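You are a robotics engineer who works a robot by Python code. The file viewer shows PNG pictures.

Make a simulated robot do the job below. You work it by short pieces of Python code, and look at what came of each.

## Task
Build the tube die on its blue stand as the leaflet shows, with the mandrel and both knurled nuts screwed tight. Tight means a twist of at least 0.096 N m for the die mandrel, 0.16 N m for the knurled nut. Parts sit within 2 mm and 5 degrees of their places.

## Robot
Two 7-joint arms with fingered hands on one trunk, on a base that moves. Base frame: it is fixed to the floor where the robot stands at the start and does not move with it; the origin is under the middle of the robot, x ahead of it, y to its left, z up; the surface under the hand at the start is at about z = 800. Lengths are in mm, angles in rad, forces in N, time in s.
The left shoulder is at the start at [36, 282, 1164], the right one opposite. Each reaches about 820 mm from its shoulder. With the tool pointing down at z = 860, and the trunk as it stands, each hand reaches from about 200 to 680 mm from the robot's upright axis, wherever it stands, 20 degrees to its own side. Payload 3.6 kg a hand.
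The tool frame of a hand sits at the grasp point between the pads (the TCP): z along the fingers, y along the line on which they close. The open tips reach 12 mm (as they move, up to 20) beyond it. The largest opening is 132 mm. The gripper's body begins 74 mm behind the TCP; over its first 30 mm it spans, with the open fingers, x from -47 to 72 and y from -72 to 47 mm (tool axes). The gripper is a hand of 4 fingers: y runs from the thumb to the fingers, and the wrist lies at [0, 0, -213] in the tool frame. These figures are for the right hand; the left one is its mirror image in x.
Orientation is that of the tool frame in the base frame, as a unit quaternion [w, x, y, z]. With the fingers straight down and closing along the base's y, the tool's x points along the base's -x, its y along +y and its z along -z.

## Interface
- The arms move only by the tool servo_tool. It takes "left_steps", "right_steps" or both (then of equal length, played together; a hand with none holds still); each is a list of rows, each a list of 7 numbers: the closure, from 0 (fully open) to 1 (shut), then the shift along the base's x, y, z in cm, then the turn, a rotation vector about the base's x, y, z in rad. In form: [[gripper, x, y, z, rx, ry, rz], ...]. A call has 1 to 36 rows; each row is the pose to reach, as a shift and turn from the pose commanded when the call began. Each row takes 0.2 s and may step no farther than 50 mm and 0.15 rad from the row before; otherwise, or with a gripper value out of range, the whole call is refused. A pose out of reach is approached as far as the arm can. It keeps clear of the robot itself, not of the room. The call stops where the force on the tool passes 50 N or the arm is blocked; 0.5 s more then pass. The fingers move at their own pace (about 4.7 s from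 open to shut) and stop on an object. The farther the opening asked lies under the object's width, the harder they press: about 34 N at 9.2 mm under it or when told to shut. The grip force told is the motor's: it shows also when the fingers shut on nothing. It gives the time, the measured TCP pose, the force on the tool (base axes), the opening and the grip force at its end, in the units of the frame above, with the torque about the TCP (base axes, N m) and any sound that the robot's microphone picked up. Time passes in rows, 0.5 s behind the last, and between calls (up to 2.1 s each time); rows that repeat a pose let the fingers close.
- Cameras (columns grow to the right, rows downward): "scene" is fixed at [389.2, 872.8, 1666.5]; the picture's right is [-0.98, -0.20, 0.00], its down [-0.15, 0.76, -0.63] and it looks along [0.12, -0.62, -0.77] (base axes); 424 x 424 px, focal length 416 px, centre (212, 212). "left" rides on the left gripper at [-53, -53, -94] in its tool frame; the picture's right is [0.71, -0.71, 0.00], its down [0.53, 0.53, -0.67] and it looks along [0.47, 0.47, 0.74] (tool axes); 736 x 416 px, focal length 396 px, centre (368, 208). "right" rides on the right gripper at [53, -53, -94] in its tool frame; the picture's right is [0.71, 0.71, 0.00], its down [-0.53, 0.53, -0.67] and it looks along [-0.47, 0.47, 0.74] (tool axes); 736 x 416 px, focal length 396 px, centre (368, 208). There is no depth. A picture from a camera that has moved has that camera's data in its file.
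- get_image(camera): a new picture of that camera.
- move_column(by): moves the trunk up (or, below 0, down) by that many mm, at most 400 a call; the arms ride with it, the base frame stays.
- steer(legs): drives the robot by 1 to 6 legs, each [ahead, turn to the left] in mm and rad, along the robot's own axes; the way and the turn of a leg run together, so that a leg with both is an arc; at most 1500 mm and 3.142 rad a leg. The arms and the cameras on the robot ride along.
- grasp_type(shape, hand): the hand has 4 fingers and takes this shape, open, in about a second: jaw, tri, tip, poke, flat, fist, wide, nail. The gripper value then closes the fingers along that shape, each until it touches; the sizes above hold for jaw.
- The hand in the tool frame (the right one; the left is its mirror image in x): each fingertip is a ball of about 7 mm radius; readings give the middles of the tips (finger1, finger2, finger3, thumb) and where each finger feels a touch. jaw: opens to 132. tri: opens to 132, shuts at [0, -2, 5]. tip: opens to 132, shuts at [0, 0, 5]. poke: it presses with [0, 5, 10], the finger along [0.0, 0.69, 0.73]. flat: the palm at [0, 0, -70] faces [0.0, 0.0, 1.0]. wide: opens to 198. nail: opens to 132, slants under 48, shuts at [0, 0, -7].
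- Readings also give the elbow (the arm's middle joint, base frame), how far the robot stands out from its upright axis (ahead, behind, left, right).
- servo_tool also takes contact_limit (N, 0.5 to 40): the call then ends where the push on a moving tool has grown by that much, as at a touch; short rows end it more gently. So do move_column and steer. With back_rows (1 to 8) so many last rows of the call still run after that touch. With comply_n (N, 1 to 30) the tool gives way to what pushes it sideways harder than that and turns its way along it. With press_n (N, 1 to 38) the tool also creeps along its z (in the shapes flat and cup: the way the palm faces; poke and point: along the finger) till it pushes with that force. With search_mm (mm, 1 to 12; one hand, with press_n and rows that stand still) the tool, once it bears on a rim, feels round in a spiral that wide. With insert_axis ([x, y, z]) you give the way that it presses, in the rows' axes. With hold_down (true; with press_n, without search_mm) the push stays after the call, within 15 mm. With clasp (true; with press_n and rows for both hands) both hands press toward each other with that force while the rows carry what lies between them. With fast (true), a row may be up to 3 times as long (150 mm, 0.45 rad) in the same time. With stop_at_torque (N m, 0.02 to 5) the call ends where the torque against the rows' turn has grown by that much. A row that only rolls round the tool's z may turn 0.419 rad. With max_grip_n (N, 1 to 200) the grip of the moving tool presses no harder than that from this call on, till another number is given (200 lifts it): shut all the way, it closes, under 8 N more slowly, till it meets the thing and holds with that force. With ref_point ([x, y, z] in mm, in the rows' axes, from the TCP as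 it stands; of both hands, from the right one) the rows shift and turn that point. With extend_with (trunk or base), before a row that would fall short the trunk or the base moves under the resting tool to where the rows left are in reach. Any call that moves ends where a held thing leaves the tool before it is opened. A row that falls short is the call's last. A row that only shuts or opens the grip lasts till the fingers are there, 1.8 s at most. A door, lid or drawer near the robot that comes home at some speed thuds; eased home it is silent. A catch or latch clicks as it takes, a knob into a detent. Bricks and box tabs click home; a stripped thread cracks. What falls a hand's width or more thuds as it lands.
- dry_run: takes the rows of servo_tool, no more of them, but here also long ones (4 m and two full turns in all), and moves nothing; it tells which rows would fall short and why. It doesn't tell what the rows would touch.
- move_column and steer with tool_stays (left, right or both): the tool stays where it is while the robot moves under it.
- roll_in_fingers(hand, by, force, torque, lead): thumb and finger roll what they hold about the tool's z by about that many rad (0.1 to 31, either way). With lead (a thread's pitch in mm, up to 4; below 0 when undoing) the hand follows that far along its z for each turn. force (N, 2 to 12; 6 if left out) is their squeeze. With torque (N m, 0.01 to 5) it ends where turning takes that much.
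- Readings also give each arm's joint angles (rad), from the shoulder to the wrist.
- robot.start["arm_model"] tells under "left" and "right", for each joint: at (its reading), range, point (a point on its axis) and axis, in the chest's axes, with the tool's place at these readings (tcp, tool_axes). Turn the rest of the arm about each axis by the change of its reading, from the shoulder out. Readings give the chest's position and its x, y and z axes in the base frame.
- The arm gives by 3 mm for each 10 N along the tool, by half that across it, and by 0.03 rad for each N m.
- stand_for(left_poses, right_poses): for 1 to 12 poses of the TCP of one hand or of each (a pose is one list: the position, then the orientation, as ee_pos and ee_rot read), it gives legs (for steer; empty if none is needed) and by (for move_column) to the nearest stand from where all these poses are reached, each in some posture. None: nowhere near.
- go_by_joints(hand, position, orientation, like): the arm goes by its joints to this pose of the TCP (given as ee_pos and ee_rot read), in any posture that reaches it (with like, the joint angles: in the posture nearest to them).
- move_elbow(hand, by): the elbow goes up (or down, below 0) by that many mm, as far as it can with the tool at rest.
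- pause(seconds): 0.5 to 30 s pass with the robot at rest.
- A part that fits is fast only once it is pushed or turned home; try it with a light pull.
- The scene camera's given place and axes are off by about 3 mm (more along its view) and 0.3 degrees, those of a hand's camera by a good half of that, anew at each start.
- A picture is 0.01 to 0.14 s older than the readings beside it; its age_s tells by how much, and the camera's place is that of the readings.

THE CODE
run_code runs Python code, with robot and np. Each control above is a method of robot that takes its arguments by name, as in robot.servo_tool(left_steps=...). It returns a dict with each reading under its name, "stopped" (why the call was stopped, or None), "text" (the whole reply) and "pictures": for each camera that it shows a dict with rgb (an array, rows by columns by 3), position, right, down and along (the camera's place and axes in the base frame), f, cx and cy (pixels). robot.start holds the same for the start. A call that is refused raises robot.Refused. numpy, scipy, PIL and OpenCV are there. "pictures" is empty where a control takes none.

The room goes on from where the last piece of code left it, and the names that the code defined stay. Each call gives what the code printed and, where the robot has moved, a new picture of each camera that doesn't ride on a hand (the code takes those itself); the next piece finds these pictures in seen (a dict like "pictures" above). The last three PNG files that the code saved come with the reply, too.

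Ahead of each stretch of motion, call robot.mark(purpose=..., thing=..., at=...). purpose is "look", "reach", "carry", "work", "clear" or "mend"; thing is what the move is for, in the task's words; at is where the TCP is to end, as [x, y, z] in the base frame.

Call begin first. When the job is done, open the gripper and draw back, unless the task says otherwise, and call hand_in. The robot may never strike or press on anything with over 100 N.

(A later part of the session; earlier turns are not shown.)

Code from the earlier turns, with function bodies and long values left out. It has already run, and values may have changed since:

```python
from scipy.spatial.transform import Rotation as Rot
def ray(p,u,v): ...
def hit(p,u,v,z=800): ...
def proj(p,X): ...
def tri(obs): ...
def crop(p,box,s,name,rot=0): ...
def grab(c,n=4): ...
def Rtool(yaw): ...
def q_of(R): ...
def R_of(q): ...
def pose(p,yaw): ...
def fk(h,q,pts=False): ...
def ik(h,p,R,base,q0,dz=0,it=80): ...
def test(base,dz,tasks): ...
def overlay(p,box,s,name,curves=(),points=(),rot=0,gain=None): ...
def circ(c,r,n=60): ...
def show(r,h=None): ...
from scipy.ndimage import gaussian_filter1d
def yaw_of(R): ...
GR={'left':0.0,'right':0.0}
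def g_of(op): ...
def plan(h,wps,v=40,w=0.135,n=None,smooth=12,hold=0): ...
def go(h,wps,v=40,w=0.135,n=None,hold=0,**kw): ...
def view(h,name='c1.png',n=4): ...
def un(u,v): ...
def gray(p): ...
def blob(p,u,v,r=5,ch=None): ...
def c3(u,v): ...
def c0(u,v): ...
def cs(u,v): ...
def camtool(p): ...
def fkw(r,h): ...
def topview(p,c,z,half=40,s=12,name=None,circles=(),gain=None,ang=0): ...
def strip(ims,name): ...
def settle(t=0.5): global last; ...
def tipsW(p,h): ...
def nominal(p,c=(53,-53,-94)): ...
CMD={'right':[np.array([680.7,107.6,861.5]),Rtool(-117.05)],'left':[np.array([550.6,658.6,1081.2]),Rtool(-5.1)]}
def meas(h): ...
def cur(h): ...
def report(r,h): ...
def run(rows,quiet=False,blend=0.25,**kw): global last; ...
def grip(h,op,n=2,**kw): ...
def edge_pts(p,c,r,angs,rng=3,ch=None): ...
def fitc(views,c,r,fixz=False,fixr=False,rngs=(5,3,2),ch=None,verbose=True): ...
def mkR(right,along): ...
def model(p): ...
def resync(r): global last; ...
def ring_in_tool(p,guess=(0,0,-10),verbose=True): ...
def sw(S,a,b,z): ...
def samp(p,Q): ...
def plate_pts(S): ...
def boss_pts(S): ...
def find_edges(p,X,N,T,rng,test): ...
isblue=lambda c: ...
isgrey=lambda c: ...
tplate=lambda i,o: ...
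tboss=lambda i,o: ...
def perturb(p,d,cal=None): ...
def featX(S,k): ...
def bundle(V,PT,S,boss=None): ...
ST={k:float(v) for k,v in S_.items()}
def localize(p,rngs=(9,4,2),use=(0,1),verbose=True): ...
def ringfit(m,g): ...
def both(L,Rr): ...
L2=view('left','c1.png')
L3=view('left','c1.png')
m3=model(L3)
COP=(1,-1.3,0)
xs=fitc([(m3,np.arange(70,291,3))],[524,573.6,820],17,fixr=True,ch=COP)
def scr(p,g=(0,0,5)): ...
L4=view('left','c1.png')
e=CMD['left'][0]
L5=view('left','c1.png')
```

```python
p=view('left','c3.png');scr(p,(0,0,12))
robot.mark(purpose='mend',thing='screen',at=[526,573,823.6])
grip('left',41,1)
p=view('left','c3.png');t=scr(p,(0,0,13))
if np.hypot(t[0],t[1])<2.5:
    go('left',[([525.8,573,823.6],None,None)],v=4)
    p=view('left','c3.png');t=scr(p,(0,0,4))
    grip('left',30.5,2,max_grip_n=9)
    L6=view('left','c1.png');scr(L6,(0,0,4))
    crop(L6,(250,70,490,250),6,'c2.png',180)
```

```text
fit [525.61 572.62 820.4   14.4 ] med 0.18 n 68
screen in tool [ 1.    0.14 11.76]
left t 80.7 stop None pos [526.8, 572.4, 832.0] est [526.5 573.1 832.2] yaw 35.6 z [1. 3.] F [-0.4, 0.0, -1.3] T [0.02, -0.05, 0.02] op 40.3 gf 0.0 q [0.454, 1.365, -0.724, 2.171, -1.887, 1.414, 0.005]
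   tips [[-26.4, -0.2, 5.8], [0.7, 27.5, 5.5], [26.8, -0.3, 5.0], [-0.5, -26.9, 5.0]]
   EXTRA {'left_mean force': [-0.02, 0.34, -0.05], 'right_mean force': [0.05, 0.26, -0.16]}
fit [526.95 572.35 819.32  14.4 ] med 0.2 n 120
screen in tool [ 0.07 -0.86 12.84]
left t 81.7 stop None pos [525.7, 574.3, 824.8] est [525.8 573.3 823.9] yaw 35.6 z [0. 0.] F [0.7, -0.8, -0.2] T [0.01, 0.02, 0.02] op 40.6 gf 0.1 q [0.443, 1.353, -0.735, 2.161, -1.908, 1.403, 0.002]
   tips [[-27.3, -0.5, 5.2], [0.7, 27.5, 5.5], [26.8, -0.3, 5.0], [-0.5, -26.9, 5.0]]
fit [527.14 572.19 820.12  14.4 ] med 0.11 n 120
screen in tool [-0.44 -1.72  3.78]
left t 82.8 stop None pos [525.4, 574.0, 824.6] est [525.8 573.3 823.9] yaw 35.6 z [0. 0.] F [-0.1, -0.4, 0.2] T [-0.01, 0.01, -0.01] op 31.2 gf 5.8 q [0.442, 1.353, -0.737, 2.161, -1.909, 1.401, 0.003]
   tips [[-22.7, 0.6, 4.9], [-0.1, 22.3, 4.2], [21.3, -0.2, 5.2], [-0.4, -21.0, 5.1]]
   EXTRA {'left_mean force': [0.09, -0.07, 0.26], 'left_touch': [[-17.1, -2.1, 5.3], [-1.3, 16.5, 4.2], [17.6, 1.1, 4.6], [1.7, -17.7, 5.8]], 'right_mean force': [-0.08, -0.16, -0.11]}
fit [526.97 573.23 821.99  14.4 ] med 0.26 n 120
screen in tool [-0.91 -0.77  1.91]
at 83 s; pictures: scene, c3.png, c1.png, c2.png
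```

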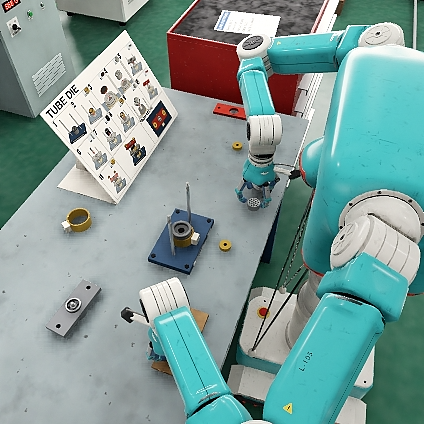

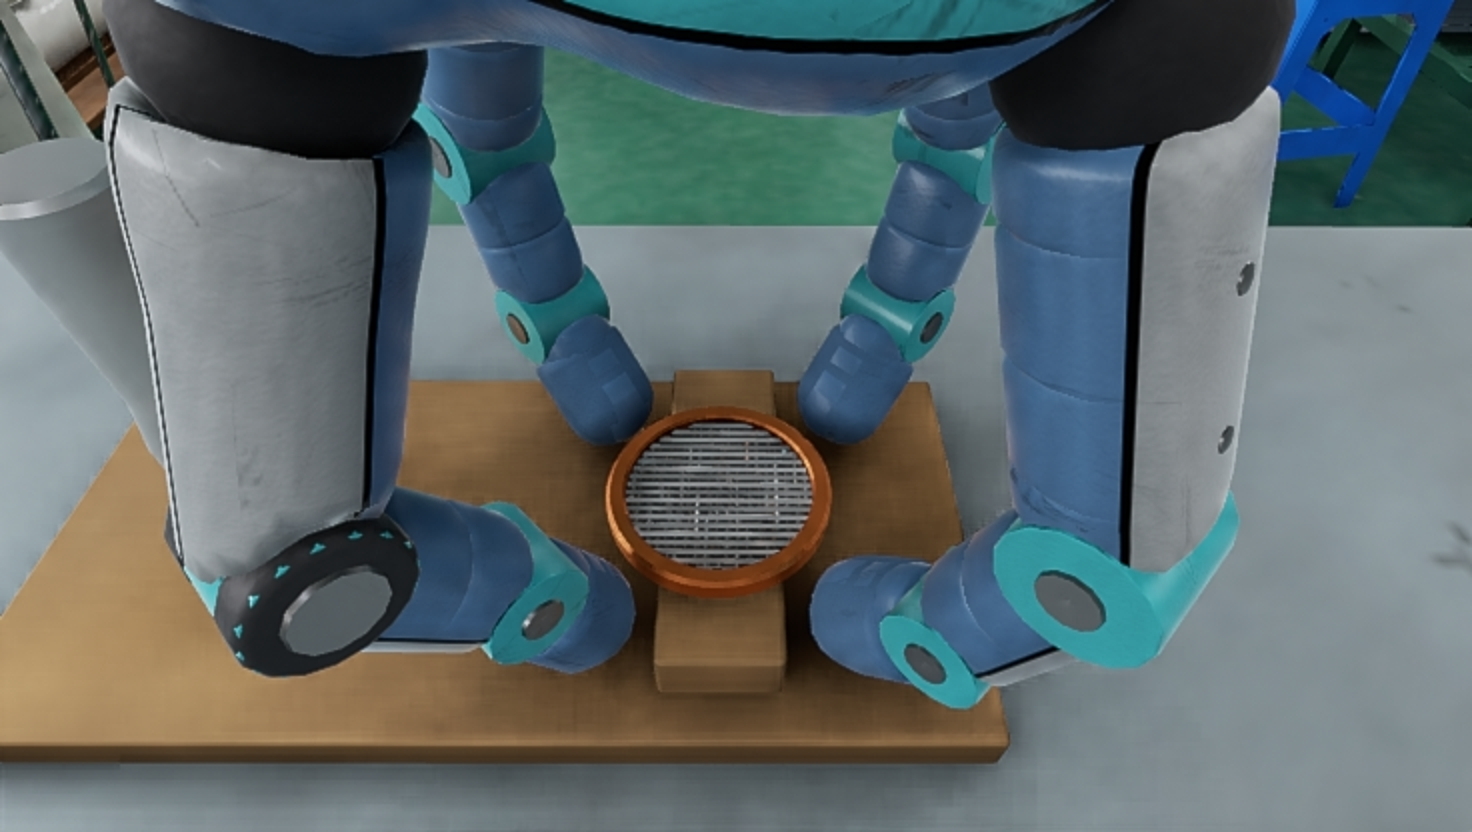

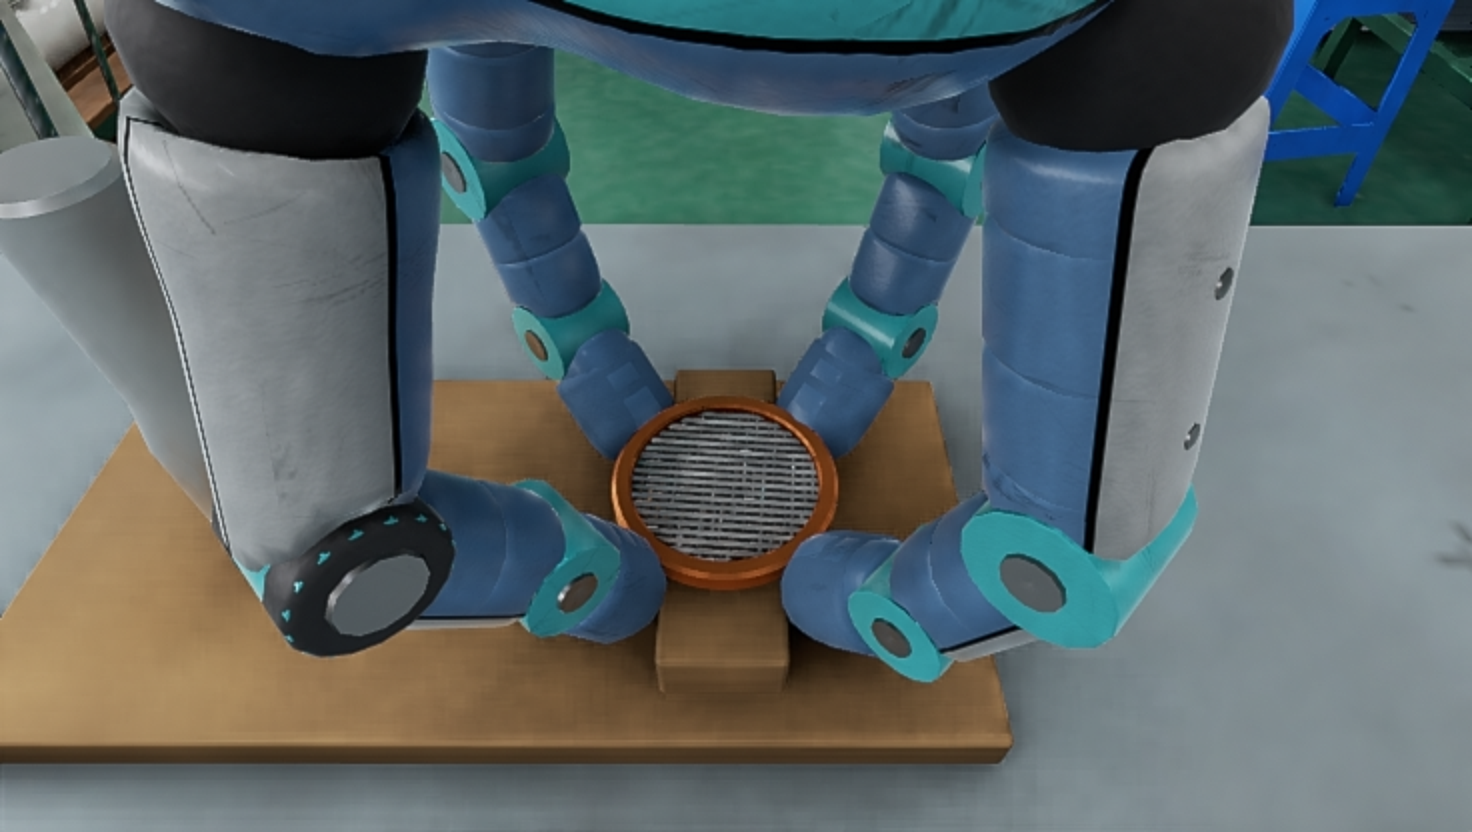

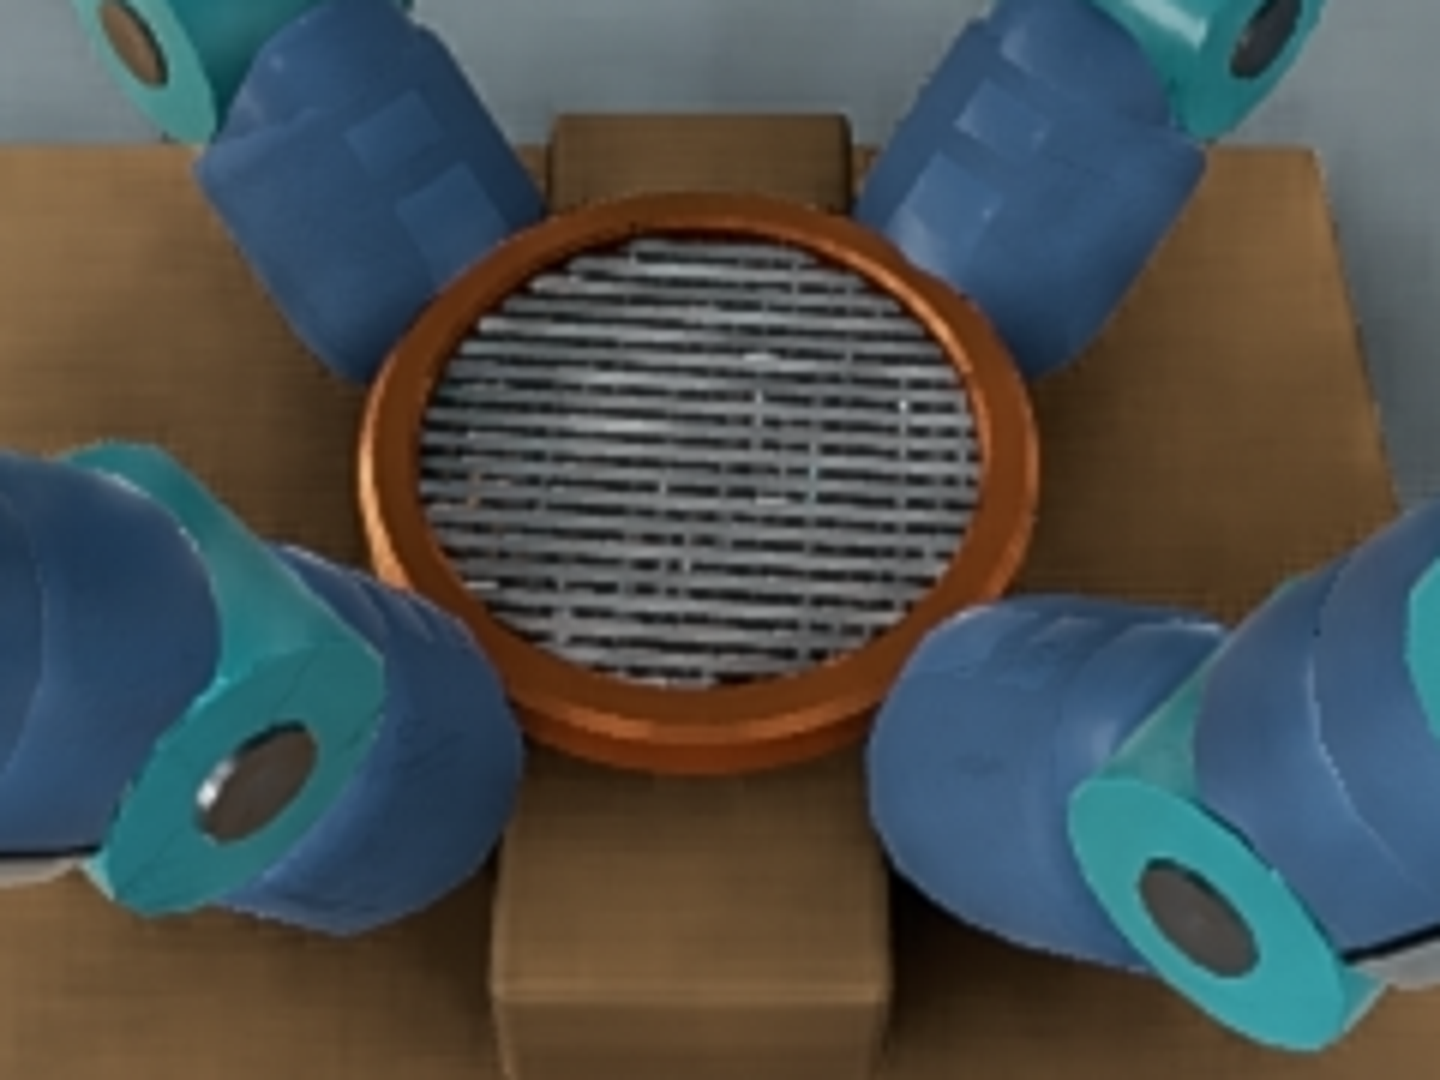

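```python
p=view('left','c3.png');scr(p,(0,0,2))
robot.mark(purpose='carry',thing='screen',at=[577,285,875])
e=CMD['left'][0]
go('left',[(e+[0,0,16],None,None)],v=4)
L7=view('left','c1.png');scr(L7,(0,0,2))
crop(L7,(250,70,490,250),6,'c2.png',180)
```

```text
fit [526.97 573.23 821.99  14.4 ] med 0.28 n 120
screen in tool [-0.92 -0.78  1.91]
left t 84.5 stop None pos [525.0, 573.2, 840.5] est [525.6 573.3 840. ] yaw 35.6 z [0. 0.] F [0.0, 0.0, -0.5] T [-0.03, 0.0, 0.0] op 32.6 gf 9.1 q [0.456, 1.382, -0.71, 2.185, -1.866, 1.421, 0.007]
   tips [[-22.7, 0.6, 4.9], [-0.1, 22.3, 4.2], [21.5, -0.2, 5.0], [-0.2, -21.3, 3.8]]
   EXTRA {'left_touch': [[-17.3, -0.6, 4.3], [-1.1, 17.3, 5.1], [17.0, 1.4, 4.1], [0.9, -17.7, 4.0]]}
fit [526.34 573.2  837.53  14.4 ] med 0.3 n 120
screen in tool [-0.56 -0.51  2.52]
at 85 s; pictures: scene, c3.png, c1.png, c2.png
```

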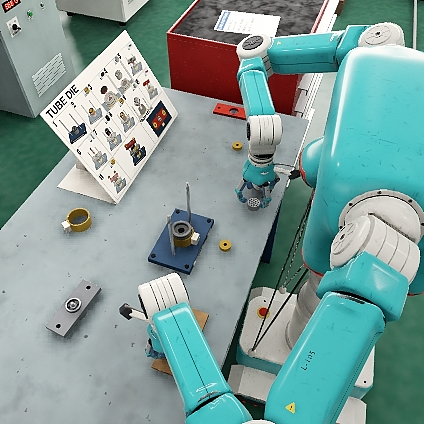

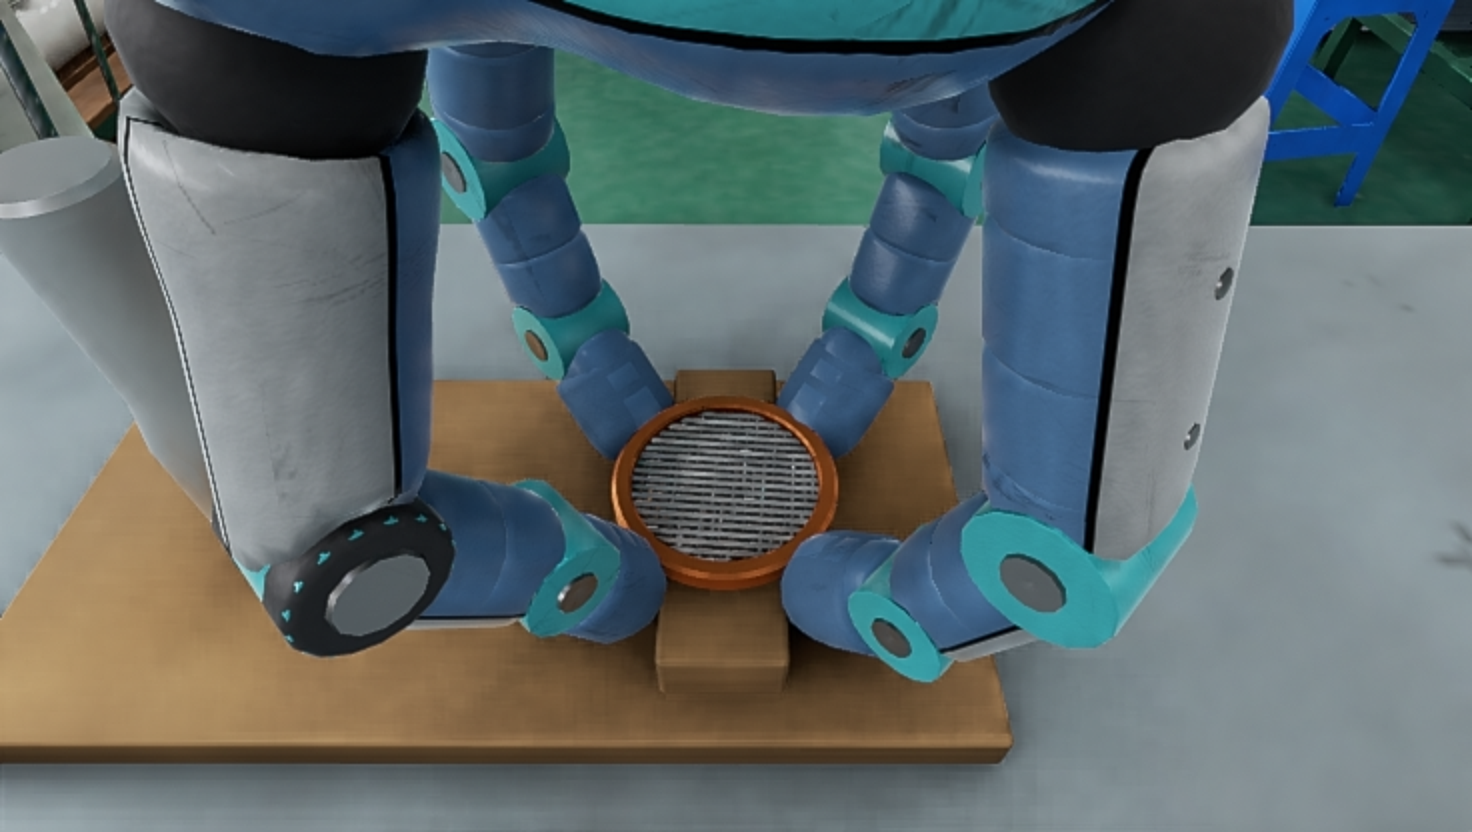

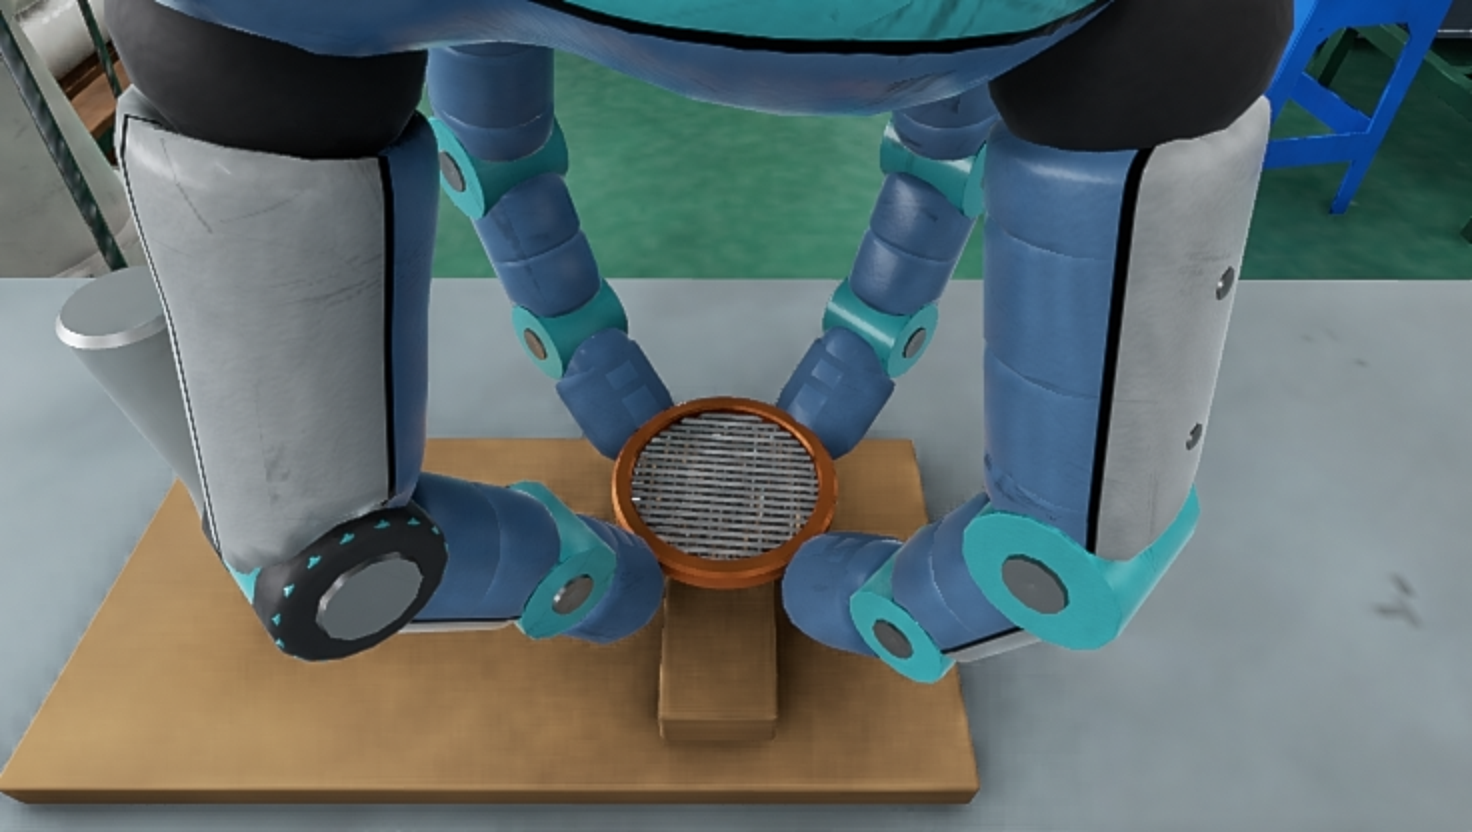

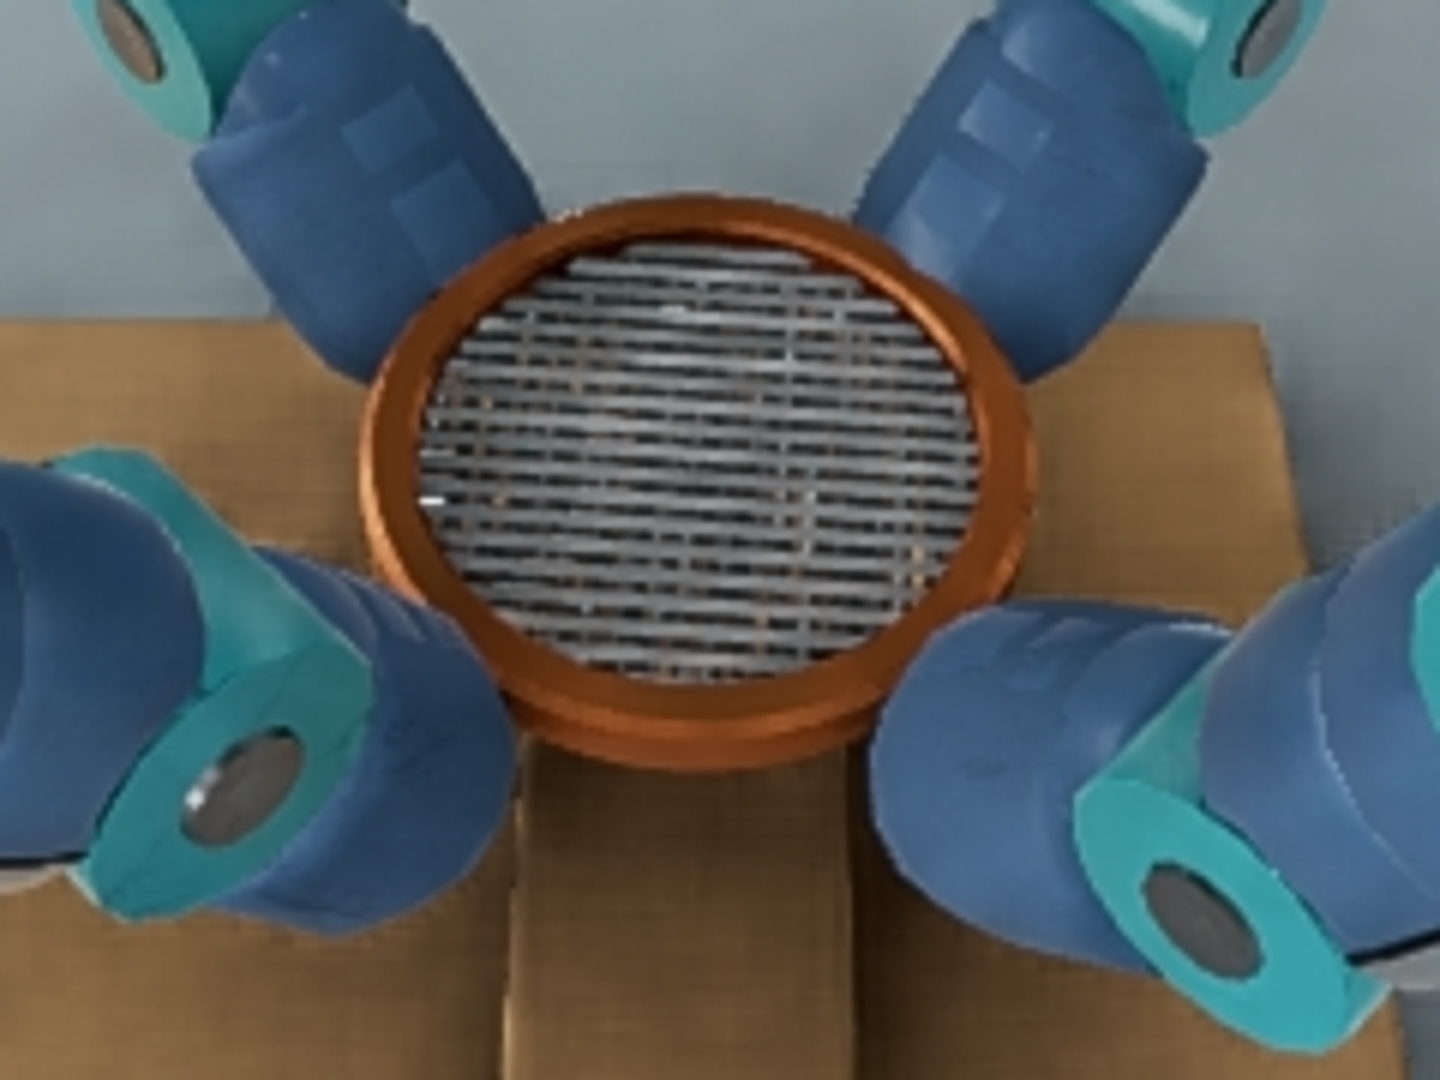

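```python
def plan(h,wps,v=40,w=0.135,n=None,smooth=12,hold=0,ramp=3):
    p0,R0_=cur(h);K=[np.r_[GR[h],0,0,0,0,0,0]]
    for p,y,op in wps:
        rv=K[-1][4:] if y is None else ((y if isinstance(y,Rot) else Rtool(y))*R0_.inv()).as_rotvec()
        K.append(np.r_[K[-1][0] if op is None else g_of(op),np.array(p,float)-p0,rv])
    K=np.array(K);d=np.diff(K,axis=0)
    vs=np.broadcast_to(v,len(d))
    T=np.maximum(np.maximum(np.linalg.norm(d[:,1:4],axis=1)/vs,np.linalg.norm(d[:,4:],axis=1)/w),1e-3)
    t=np.r_[0,np.cumsum(T)];N=900;tt=np.linspace(0,t[-1],N)
    X=np.stack([np.interp(tt,t,K[:,i]) for i in range(7)],1)
    if len(d)>1 and smooth:
        sg=min(0.7,t[-1]/10)/t[-1]*N;pad=int(4*sg)+1
        Xe=np.vstack([2*X[0]-X[pad:0:-1],X,2*X[-1]-X[-2:-pad-2:-1]])
        X=gaussian_filter1d(Xe,sg,axis=0)[pad:-pad]
    k=int(min(ramp,t[-1]//3+1))
    m=int(np.ceil(t[-1]+k)) if t[-1]>0.6 else 1
    if n: m=max(n,m)
    i=np.arange(m);wts=np.minimum(1,np.minimum(i+1,m-i)/(k+1))
    s=np.cumsum(wts)/wts.sum()*t[-1]
    Y=np.stack([np.interp(s,tt,X[:,i]) for i in range(7)],1);Y[-1]=K[-1]
    for g in K[:,0]: Y[np.abs(Y[:,0]-g)<2e-3,0]=g
    Y[:,0]=np.clip(Y[:,0],0,1);Y[:,1:4]/=10
    rows=Y.tolist();rows+= [rows[-1]]*hold
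    return rows
SX,SY=ST['x'],ST['y']
rows=plan('left',[([526,573,900],None,None),([562,420,990],None,None),([SX,SY,992],None,None),([SX,SY,877],35.6,None)],v=[18,24,24,18])
d=robot.dry_run(left_steps=rows);print(len(rows),d['text'])
if 'every row' in d['text']:
    run({'left':rows});L8=view('left');scr(L8,(0,0,2));print(camtool(L8))
    m,x=localize(L8,use=(0,))
    overlay(m,(130,0,600,300),3,'c2.png',[plate_pts(ST)[0],circ([SX,SY,856.3],19),circ([SX,SY,843.2],29.5)],rot=180)
```

```text
26 every row is in reach
left fingertips at the last pose, as now bent (base frame): [[595.0, 297.0, 872.0], [564.0, 302.0, 872.0], [559.0, 272.0, 872.0], [589.0, 267.0, 873.0]]
   re-sync, err [-50.6 287.4   0. ]
left t 85.3 stop stopped in row 2 (left hand): the held thing left the tool; the commanded pose is now the measured one pos [526.3, 572.6, 851.5] est [526.3 572.6 851.5] yaw 35.6 z [1. 3.] F [0.3, 0.3, 0.0] T [0.04, 0.02, 0.04] op 29.5 gf 0.0 q [0.471, 1.396, -0.696, 2.199, -1.84, 1.435, 0.014]
   tips [[-21.0, 0.4, 4.6], [0.3, 20.4, 4.8], [20.9, 0.1, 5.2], [1.0, -22.0, 4.6]]
   EXTRA {'stopped in row 2 (left hand)': 'the held thing left the tool; the commanded pose is now the measured one'}
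fit [ -694154.74    85610.68 -1219392.14       14.4 ] med nan n 0
screen in tool [ 516032.43  473224.93 1220072.31]
(array([-53.42, -53.07, -94.68]), array([ 0.71, -0.71,  0.  ]), array([0.47, 0.47, 0.74]))
loc [0. 0. 0. 0. 0. 0.] [0]
at 85 s; pictures: scene, c1.png, c2.png
```

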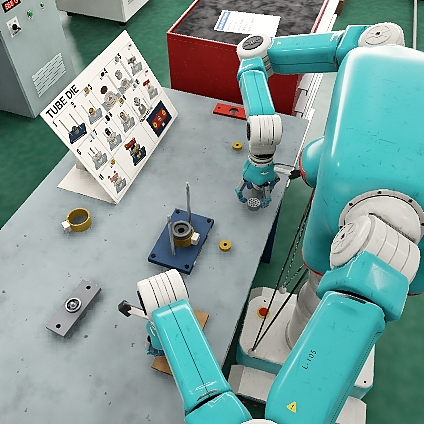

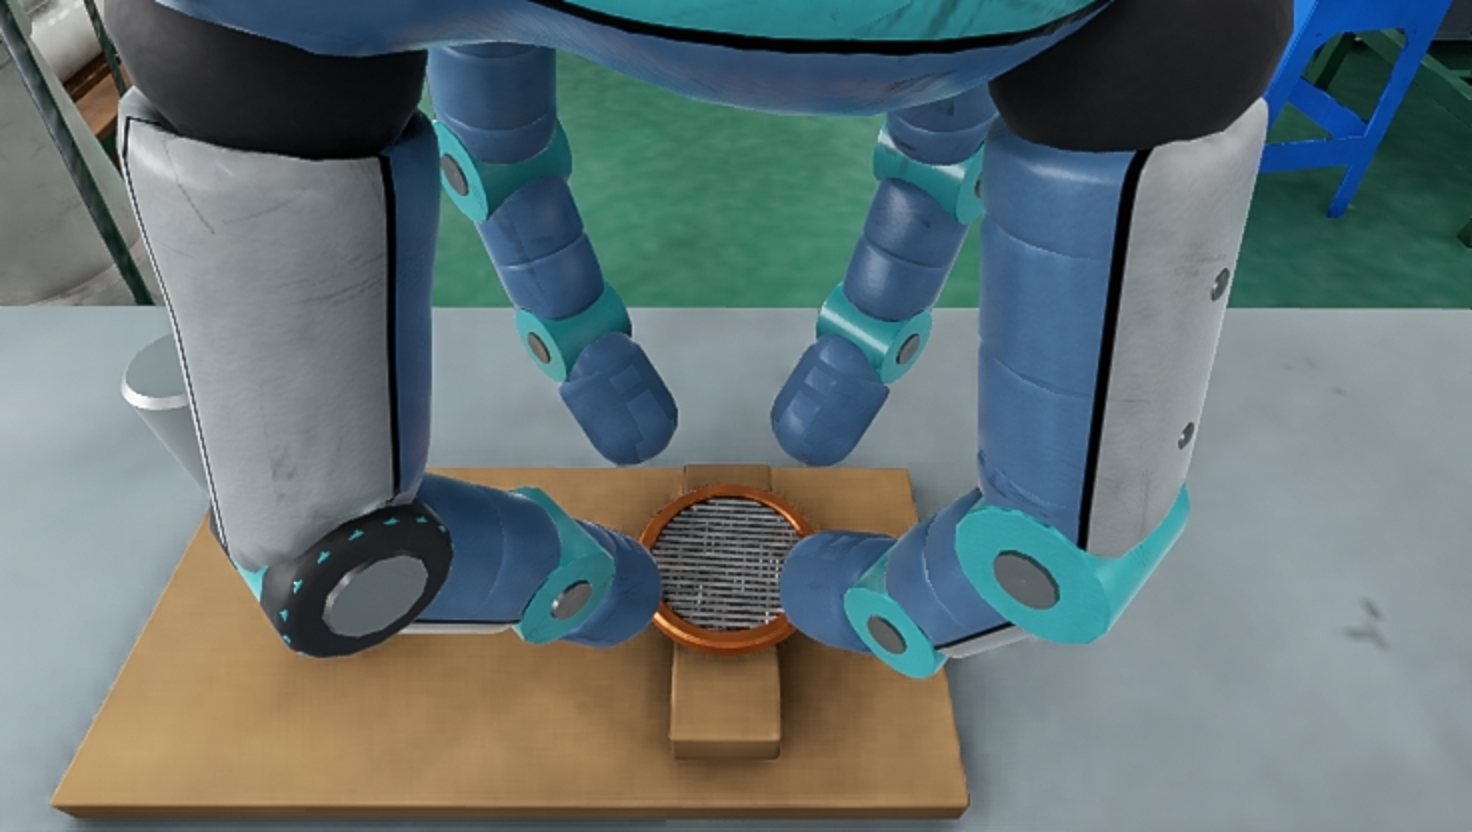

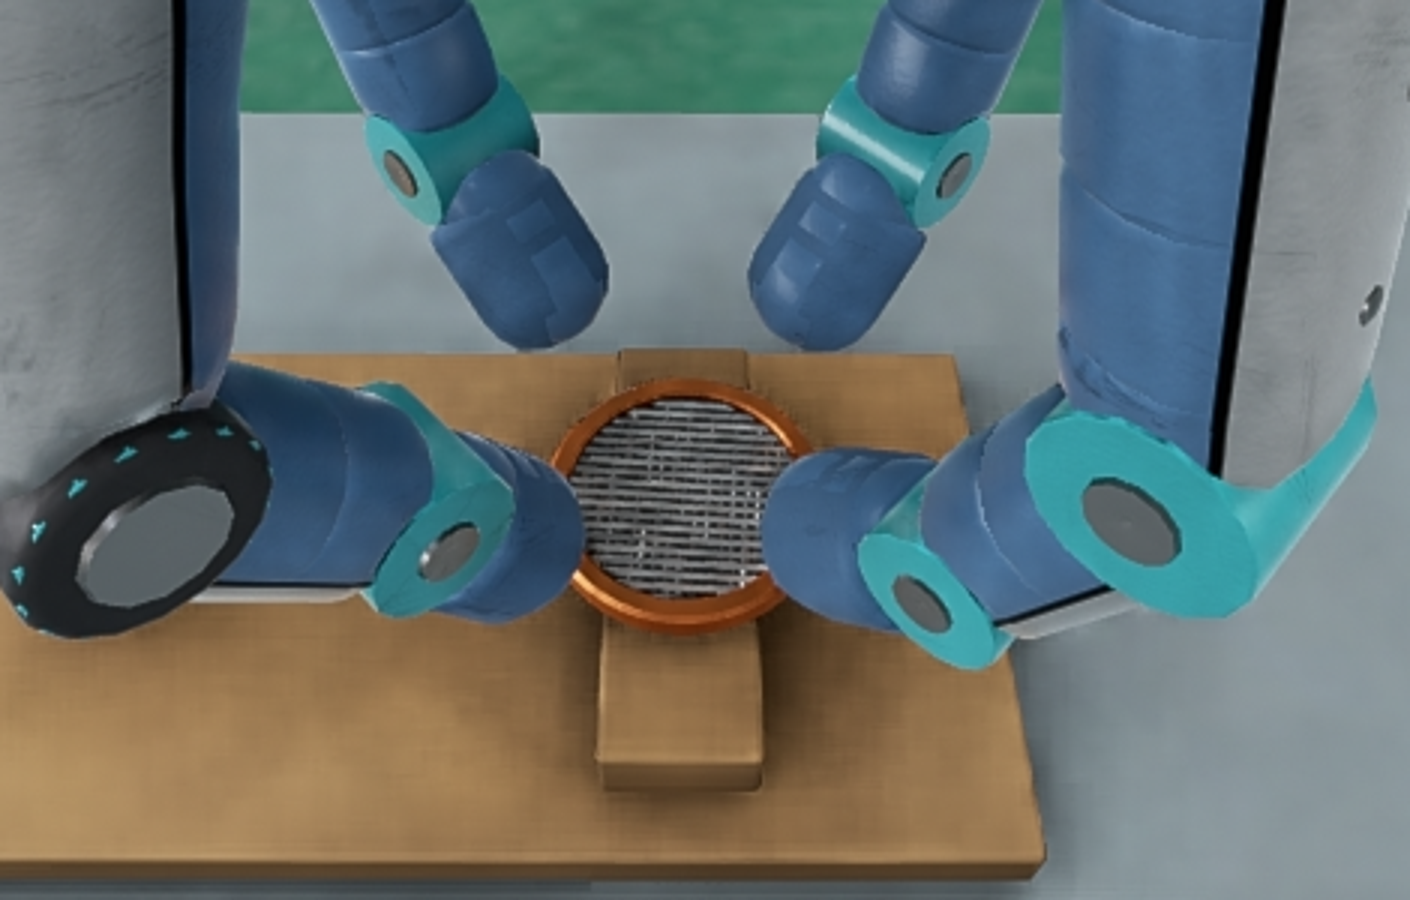

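```python
p=view('left','c3.png');m=model(p)
x=fitc([(m,np.r_[np.arange(-40,41,3),np.arange(110,251,3)])],hit(m,*un(730,563),820),14.4,fixz=True,ch=(-1,0,1))
robot.mark(purpose='mend',thing='screen',at=[x[0],x[1],823])
go('left',[([x[0]+1,x[1],836],None,42),([x[0]+1,x[1],823],None,42)],v=6,max_grip_n=200)
p=view('left','c3.png');t=scr(p,(0,0,3))
```

```text
fit [523.58 573.44 820.    14.36] med 0.11 n 74
left t 87.1 stop None pos [525.0, 575.8, 824.5] est [524.7 574.  823.4] yaw 35.4 z [-1.  2.] F [-0.3, 0.5, 0.4] T [0.0, 0.0, 0.0] op 40.8 gf 0.0 q [0.435, 1.358, -0.733, 2.162, -1.911, 1.396, 0.0]
   tips [[-26.9, 0.1, 5.0], [0.2, 26.9, 5.4], [27.0, 0.3, 5.6], [0.3, -26.9, 4.8]]
fit [523.18 573.1  820.35  14.4 ] med 0.1 n 120
screen in tool [1.77 0.11 3.03]
at 87 s; pictures: scene, c3.png
```

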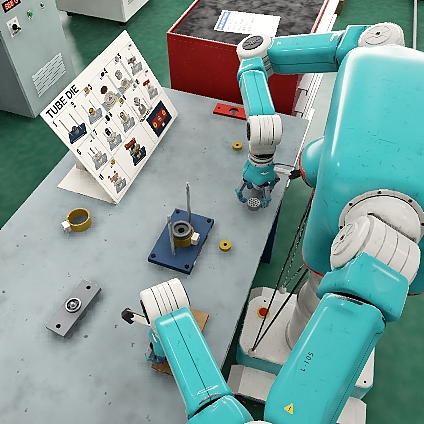

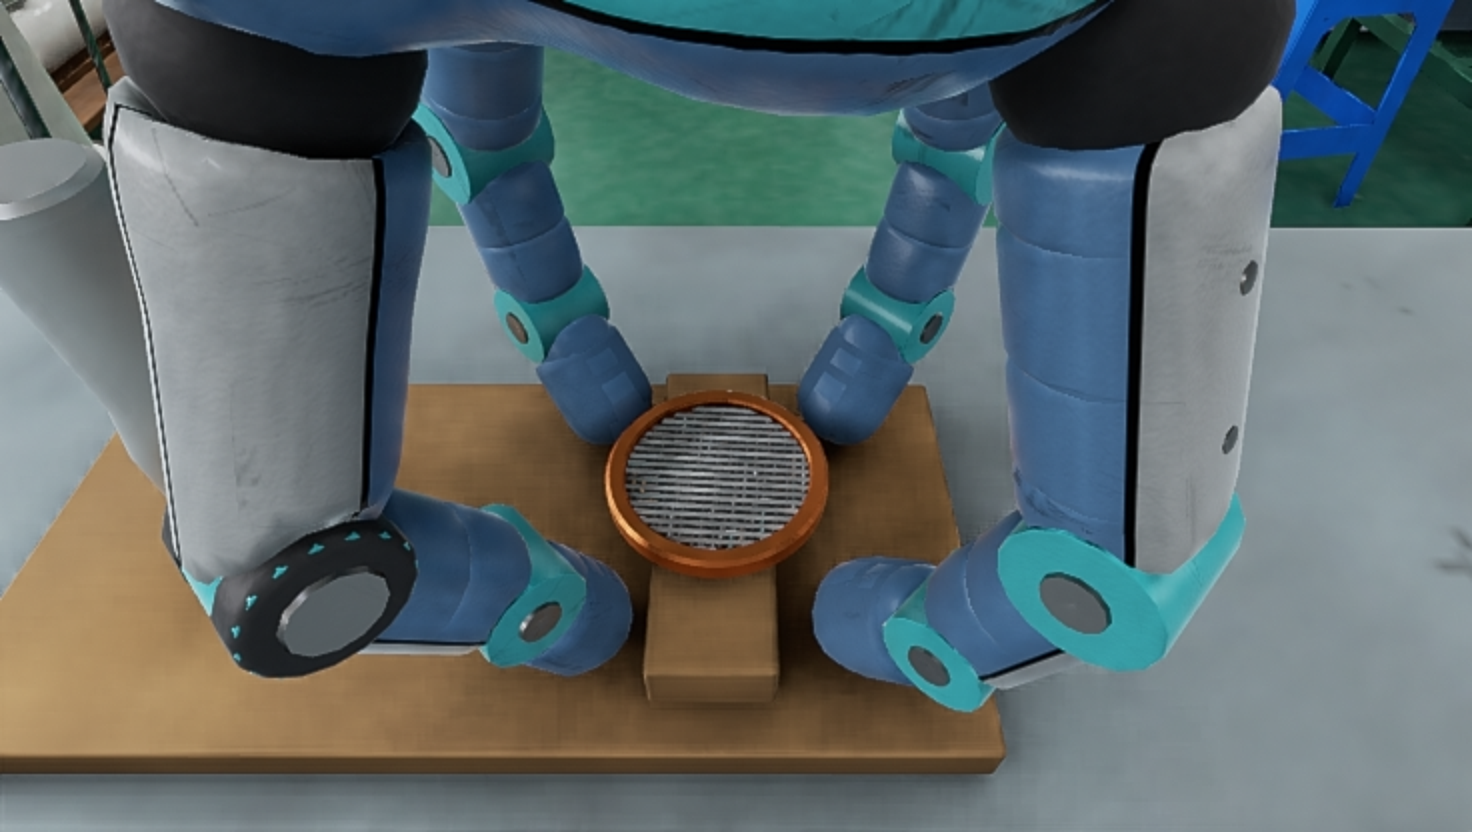

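```python
g=g_of(29)
run({'left':[[GR['left'],-.23,-.1,-.03,0,0,0],[g,-.23,-.1,-.03,0,0,0],[g,-.23,-.1,-.03,0,0,0]]},blend=0)
p=view('left','c3.png');t=scr(p,(0,0,1))
e=CMD['left'][0]
go('left',[(e+[0,0,10],None,None)],v=4,hold=2)
L7=view('left','c1.png');scr(L7,(0,0,1))
crop(L7,(250,70,490,250),6,'c2.png',180)
```

```text
left t 88.5 stop None pos [521.6, 573.5, 823.8] est [522.4 573.  823.1] yaw 35.5 z [-1.  4.] F [0.0, 2.5, 2.0] T [0.0, -0.04, 0.04] op 30.7 gf 6.9 q [0.429, 1.361, -0.733, 2.176, -1.915, 1.396, 0.012]
   tips [[-19.5, -0.2, 4.8], [-0.7, 18.9, 3.6], [17.8, -0.6, 4.5], [0.2, -17.6, 3.5]]
   EXTRA {'left_mean force': [0.11, 1.85, 1.57], 'left_touch': [[-15.7, -2.7, 6.7], [3.2, 15.6, 7.1], [14.7, 2.4, 6.7], [-2.9, -15.6, 5.6]], 'right_mean force': [0.32, -0.06, -0.2]}
fit [517.67 576.23 815.91  14.4 ] med 0.22 n 24
screen in tool [1.98 5.34 7.17]
left t 90.1 stop stopped in row 6 (left hand): the held thing left the tool; the commanded pose is now the measured one pos [520.5, 571.9, 833.4] est [521.9 572.7 833.4] yaw 35.5 z [-1.  2.] F [0.0, 0.1, 0.2] T [0.02, -0.02, -0.01] op 28.6 gf 0.0 q [0.44, 1.374, -0.721, 2.192, -1.89, 1.408, 0.017]
   tips [[-20.7, -0.2, 5.3], [0.3, 20.9, 5.8], [19.8, 0.1, 5.2], [0.3, -21.3, 5.3]]
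   EXTRA {'left_mean force': [0.14, 0.15, 0.18], 'right_mean force': [0.08, -0.06, -0.19], 'stopped in row 6 (left hand)': 'the held thing left the tool; the commanded pose is now the measured one'}
fit [525.86 573.94 840.66  14.4 ] med 0.82 n 35
screen in tool [-3.91 -1.31 -7.26]
at 90 s; pictures: scene, c3.png, c1.png, c2.png
```

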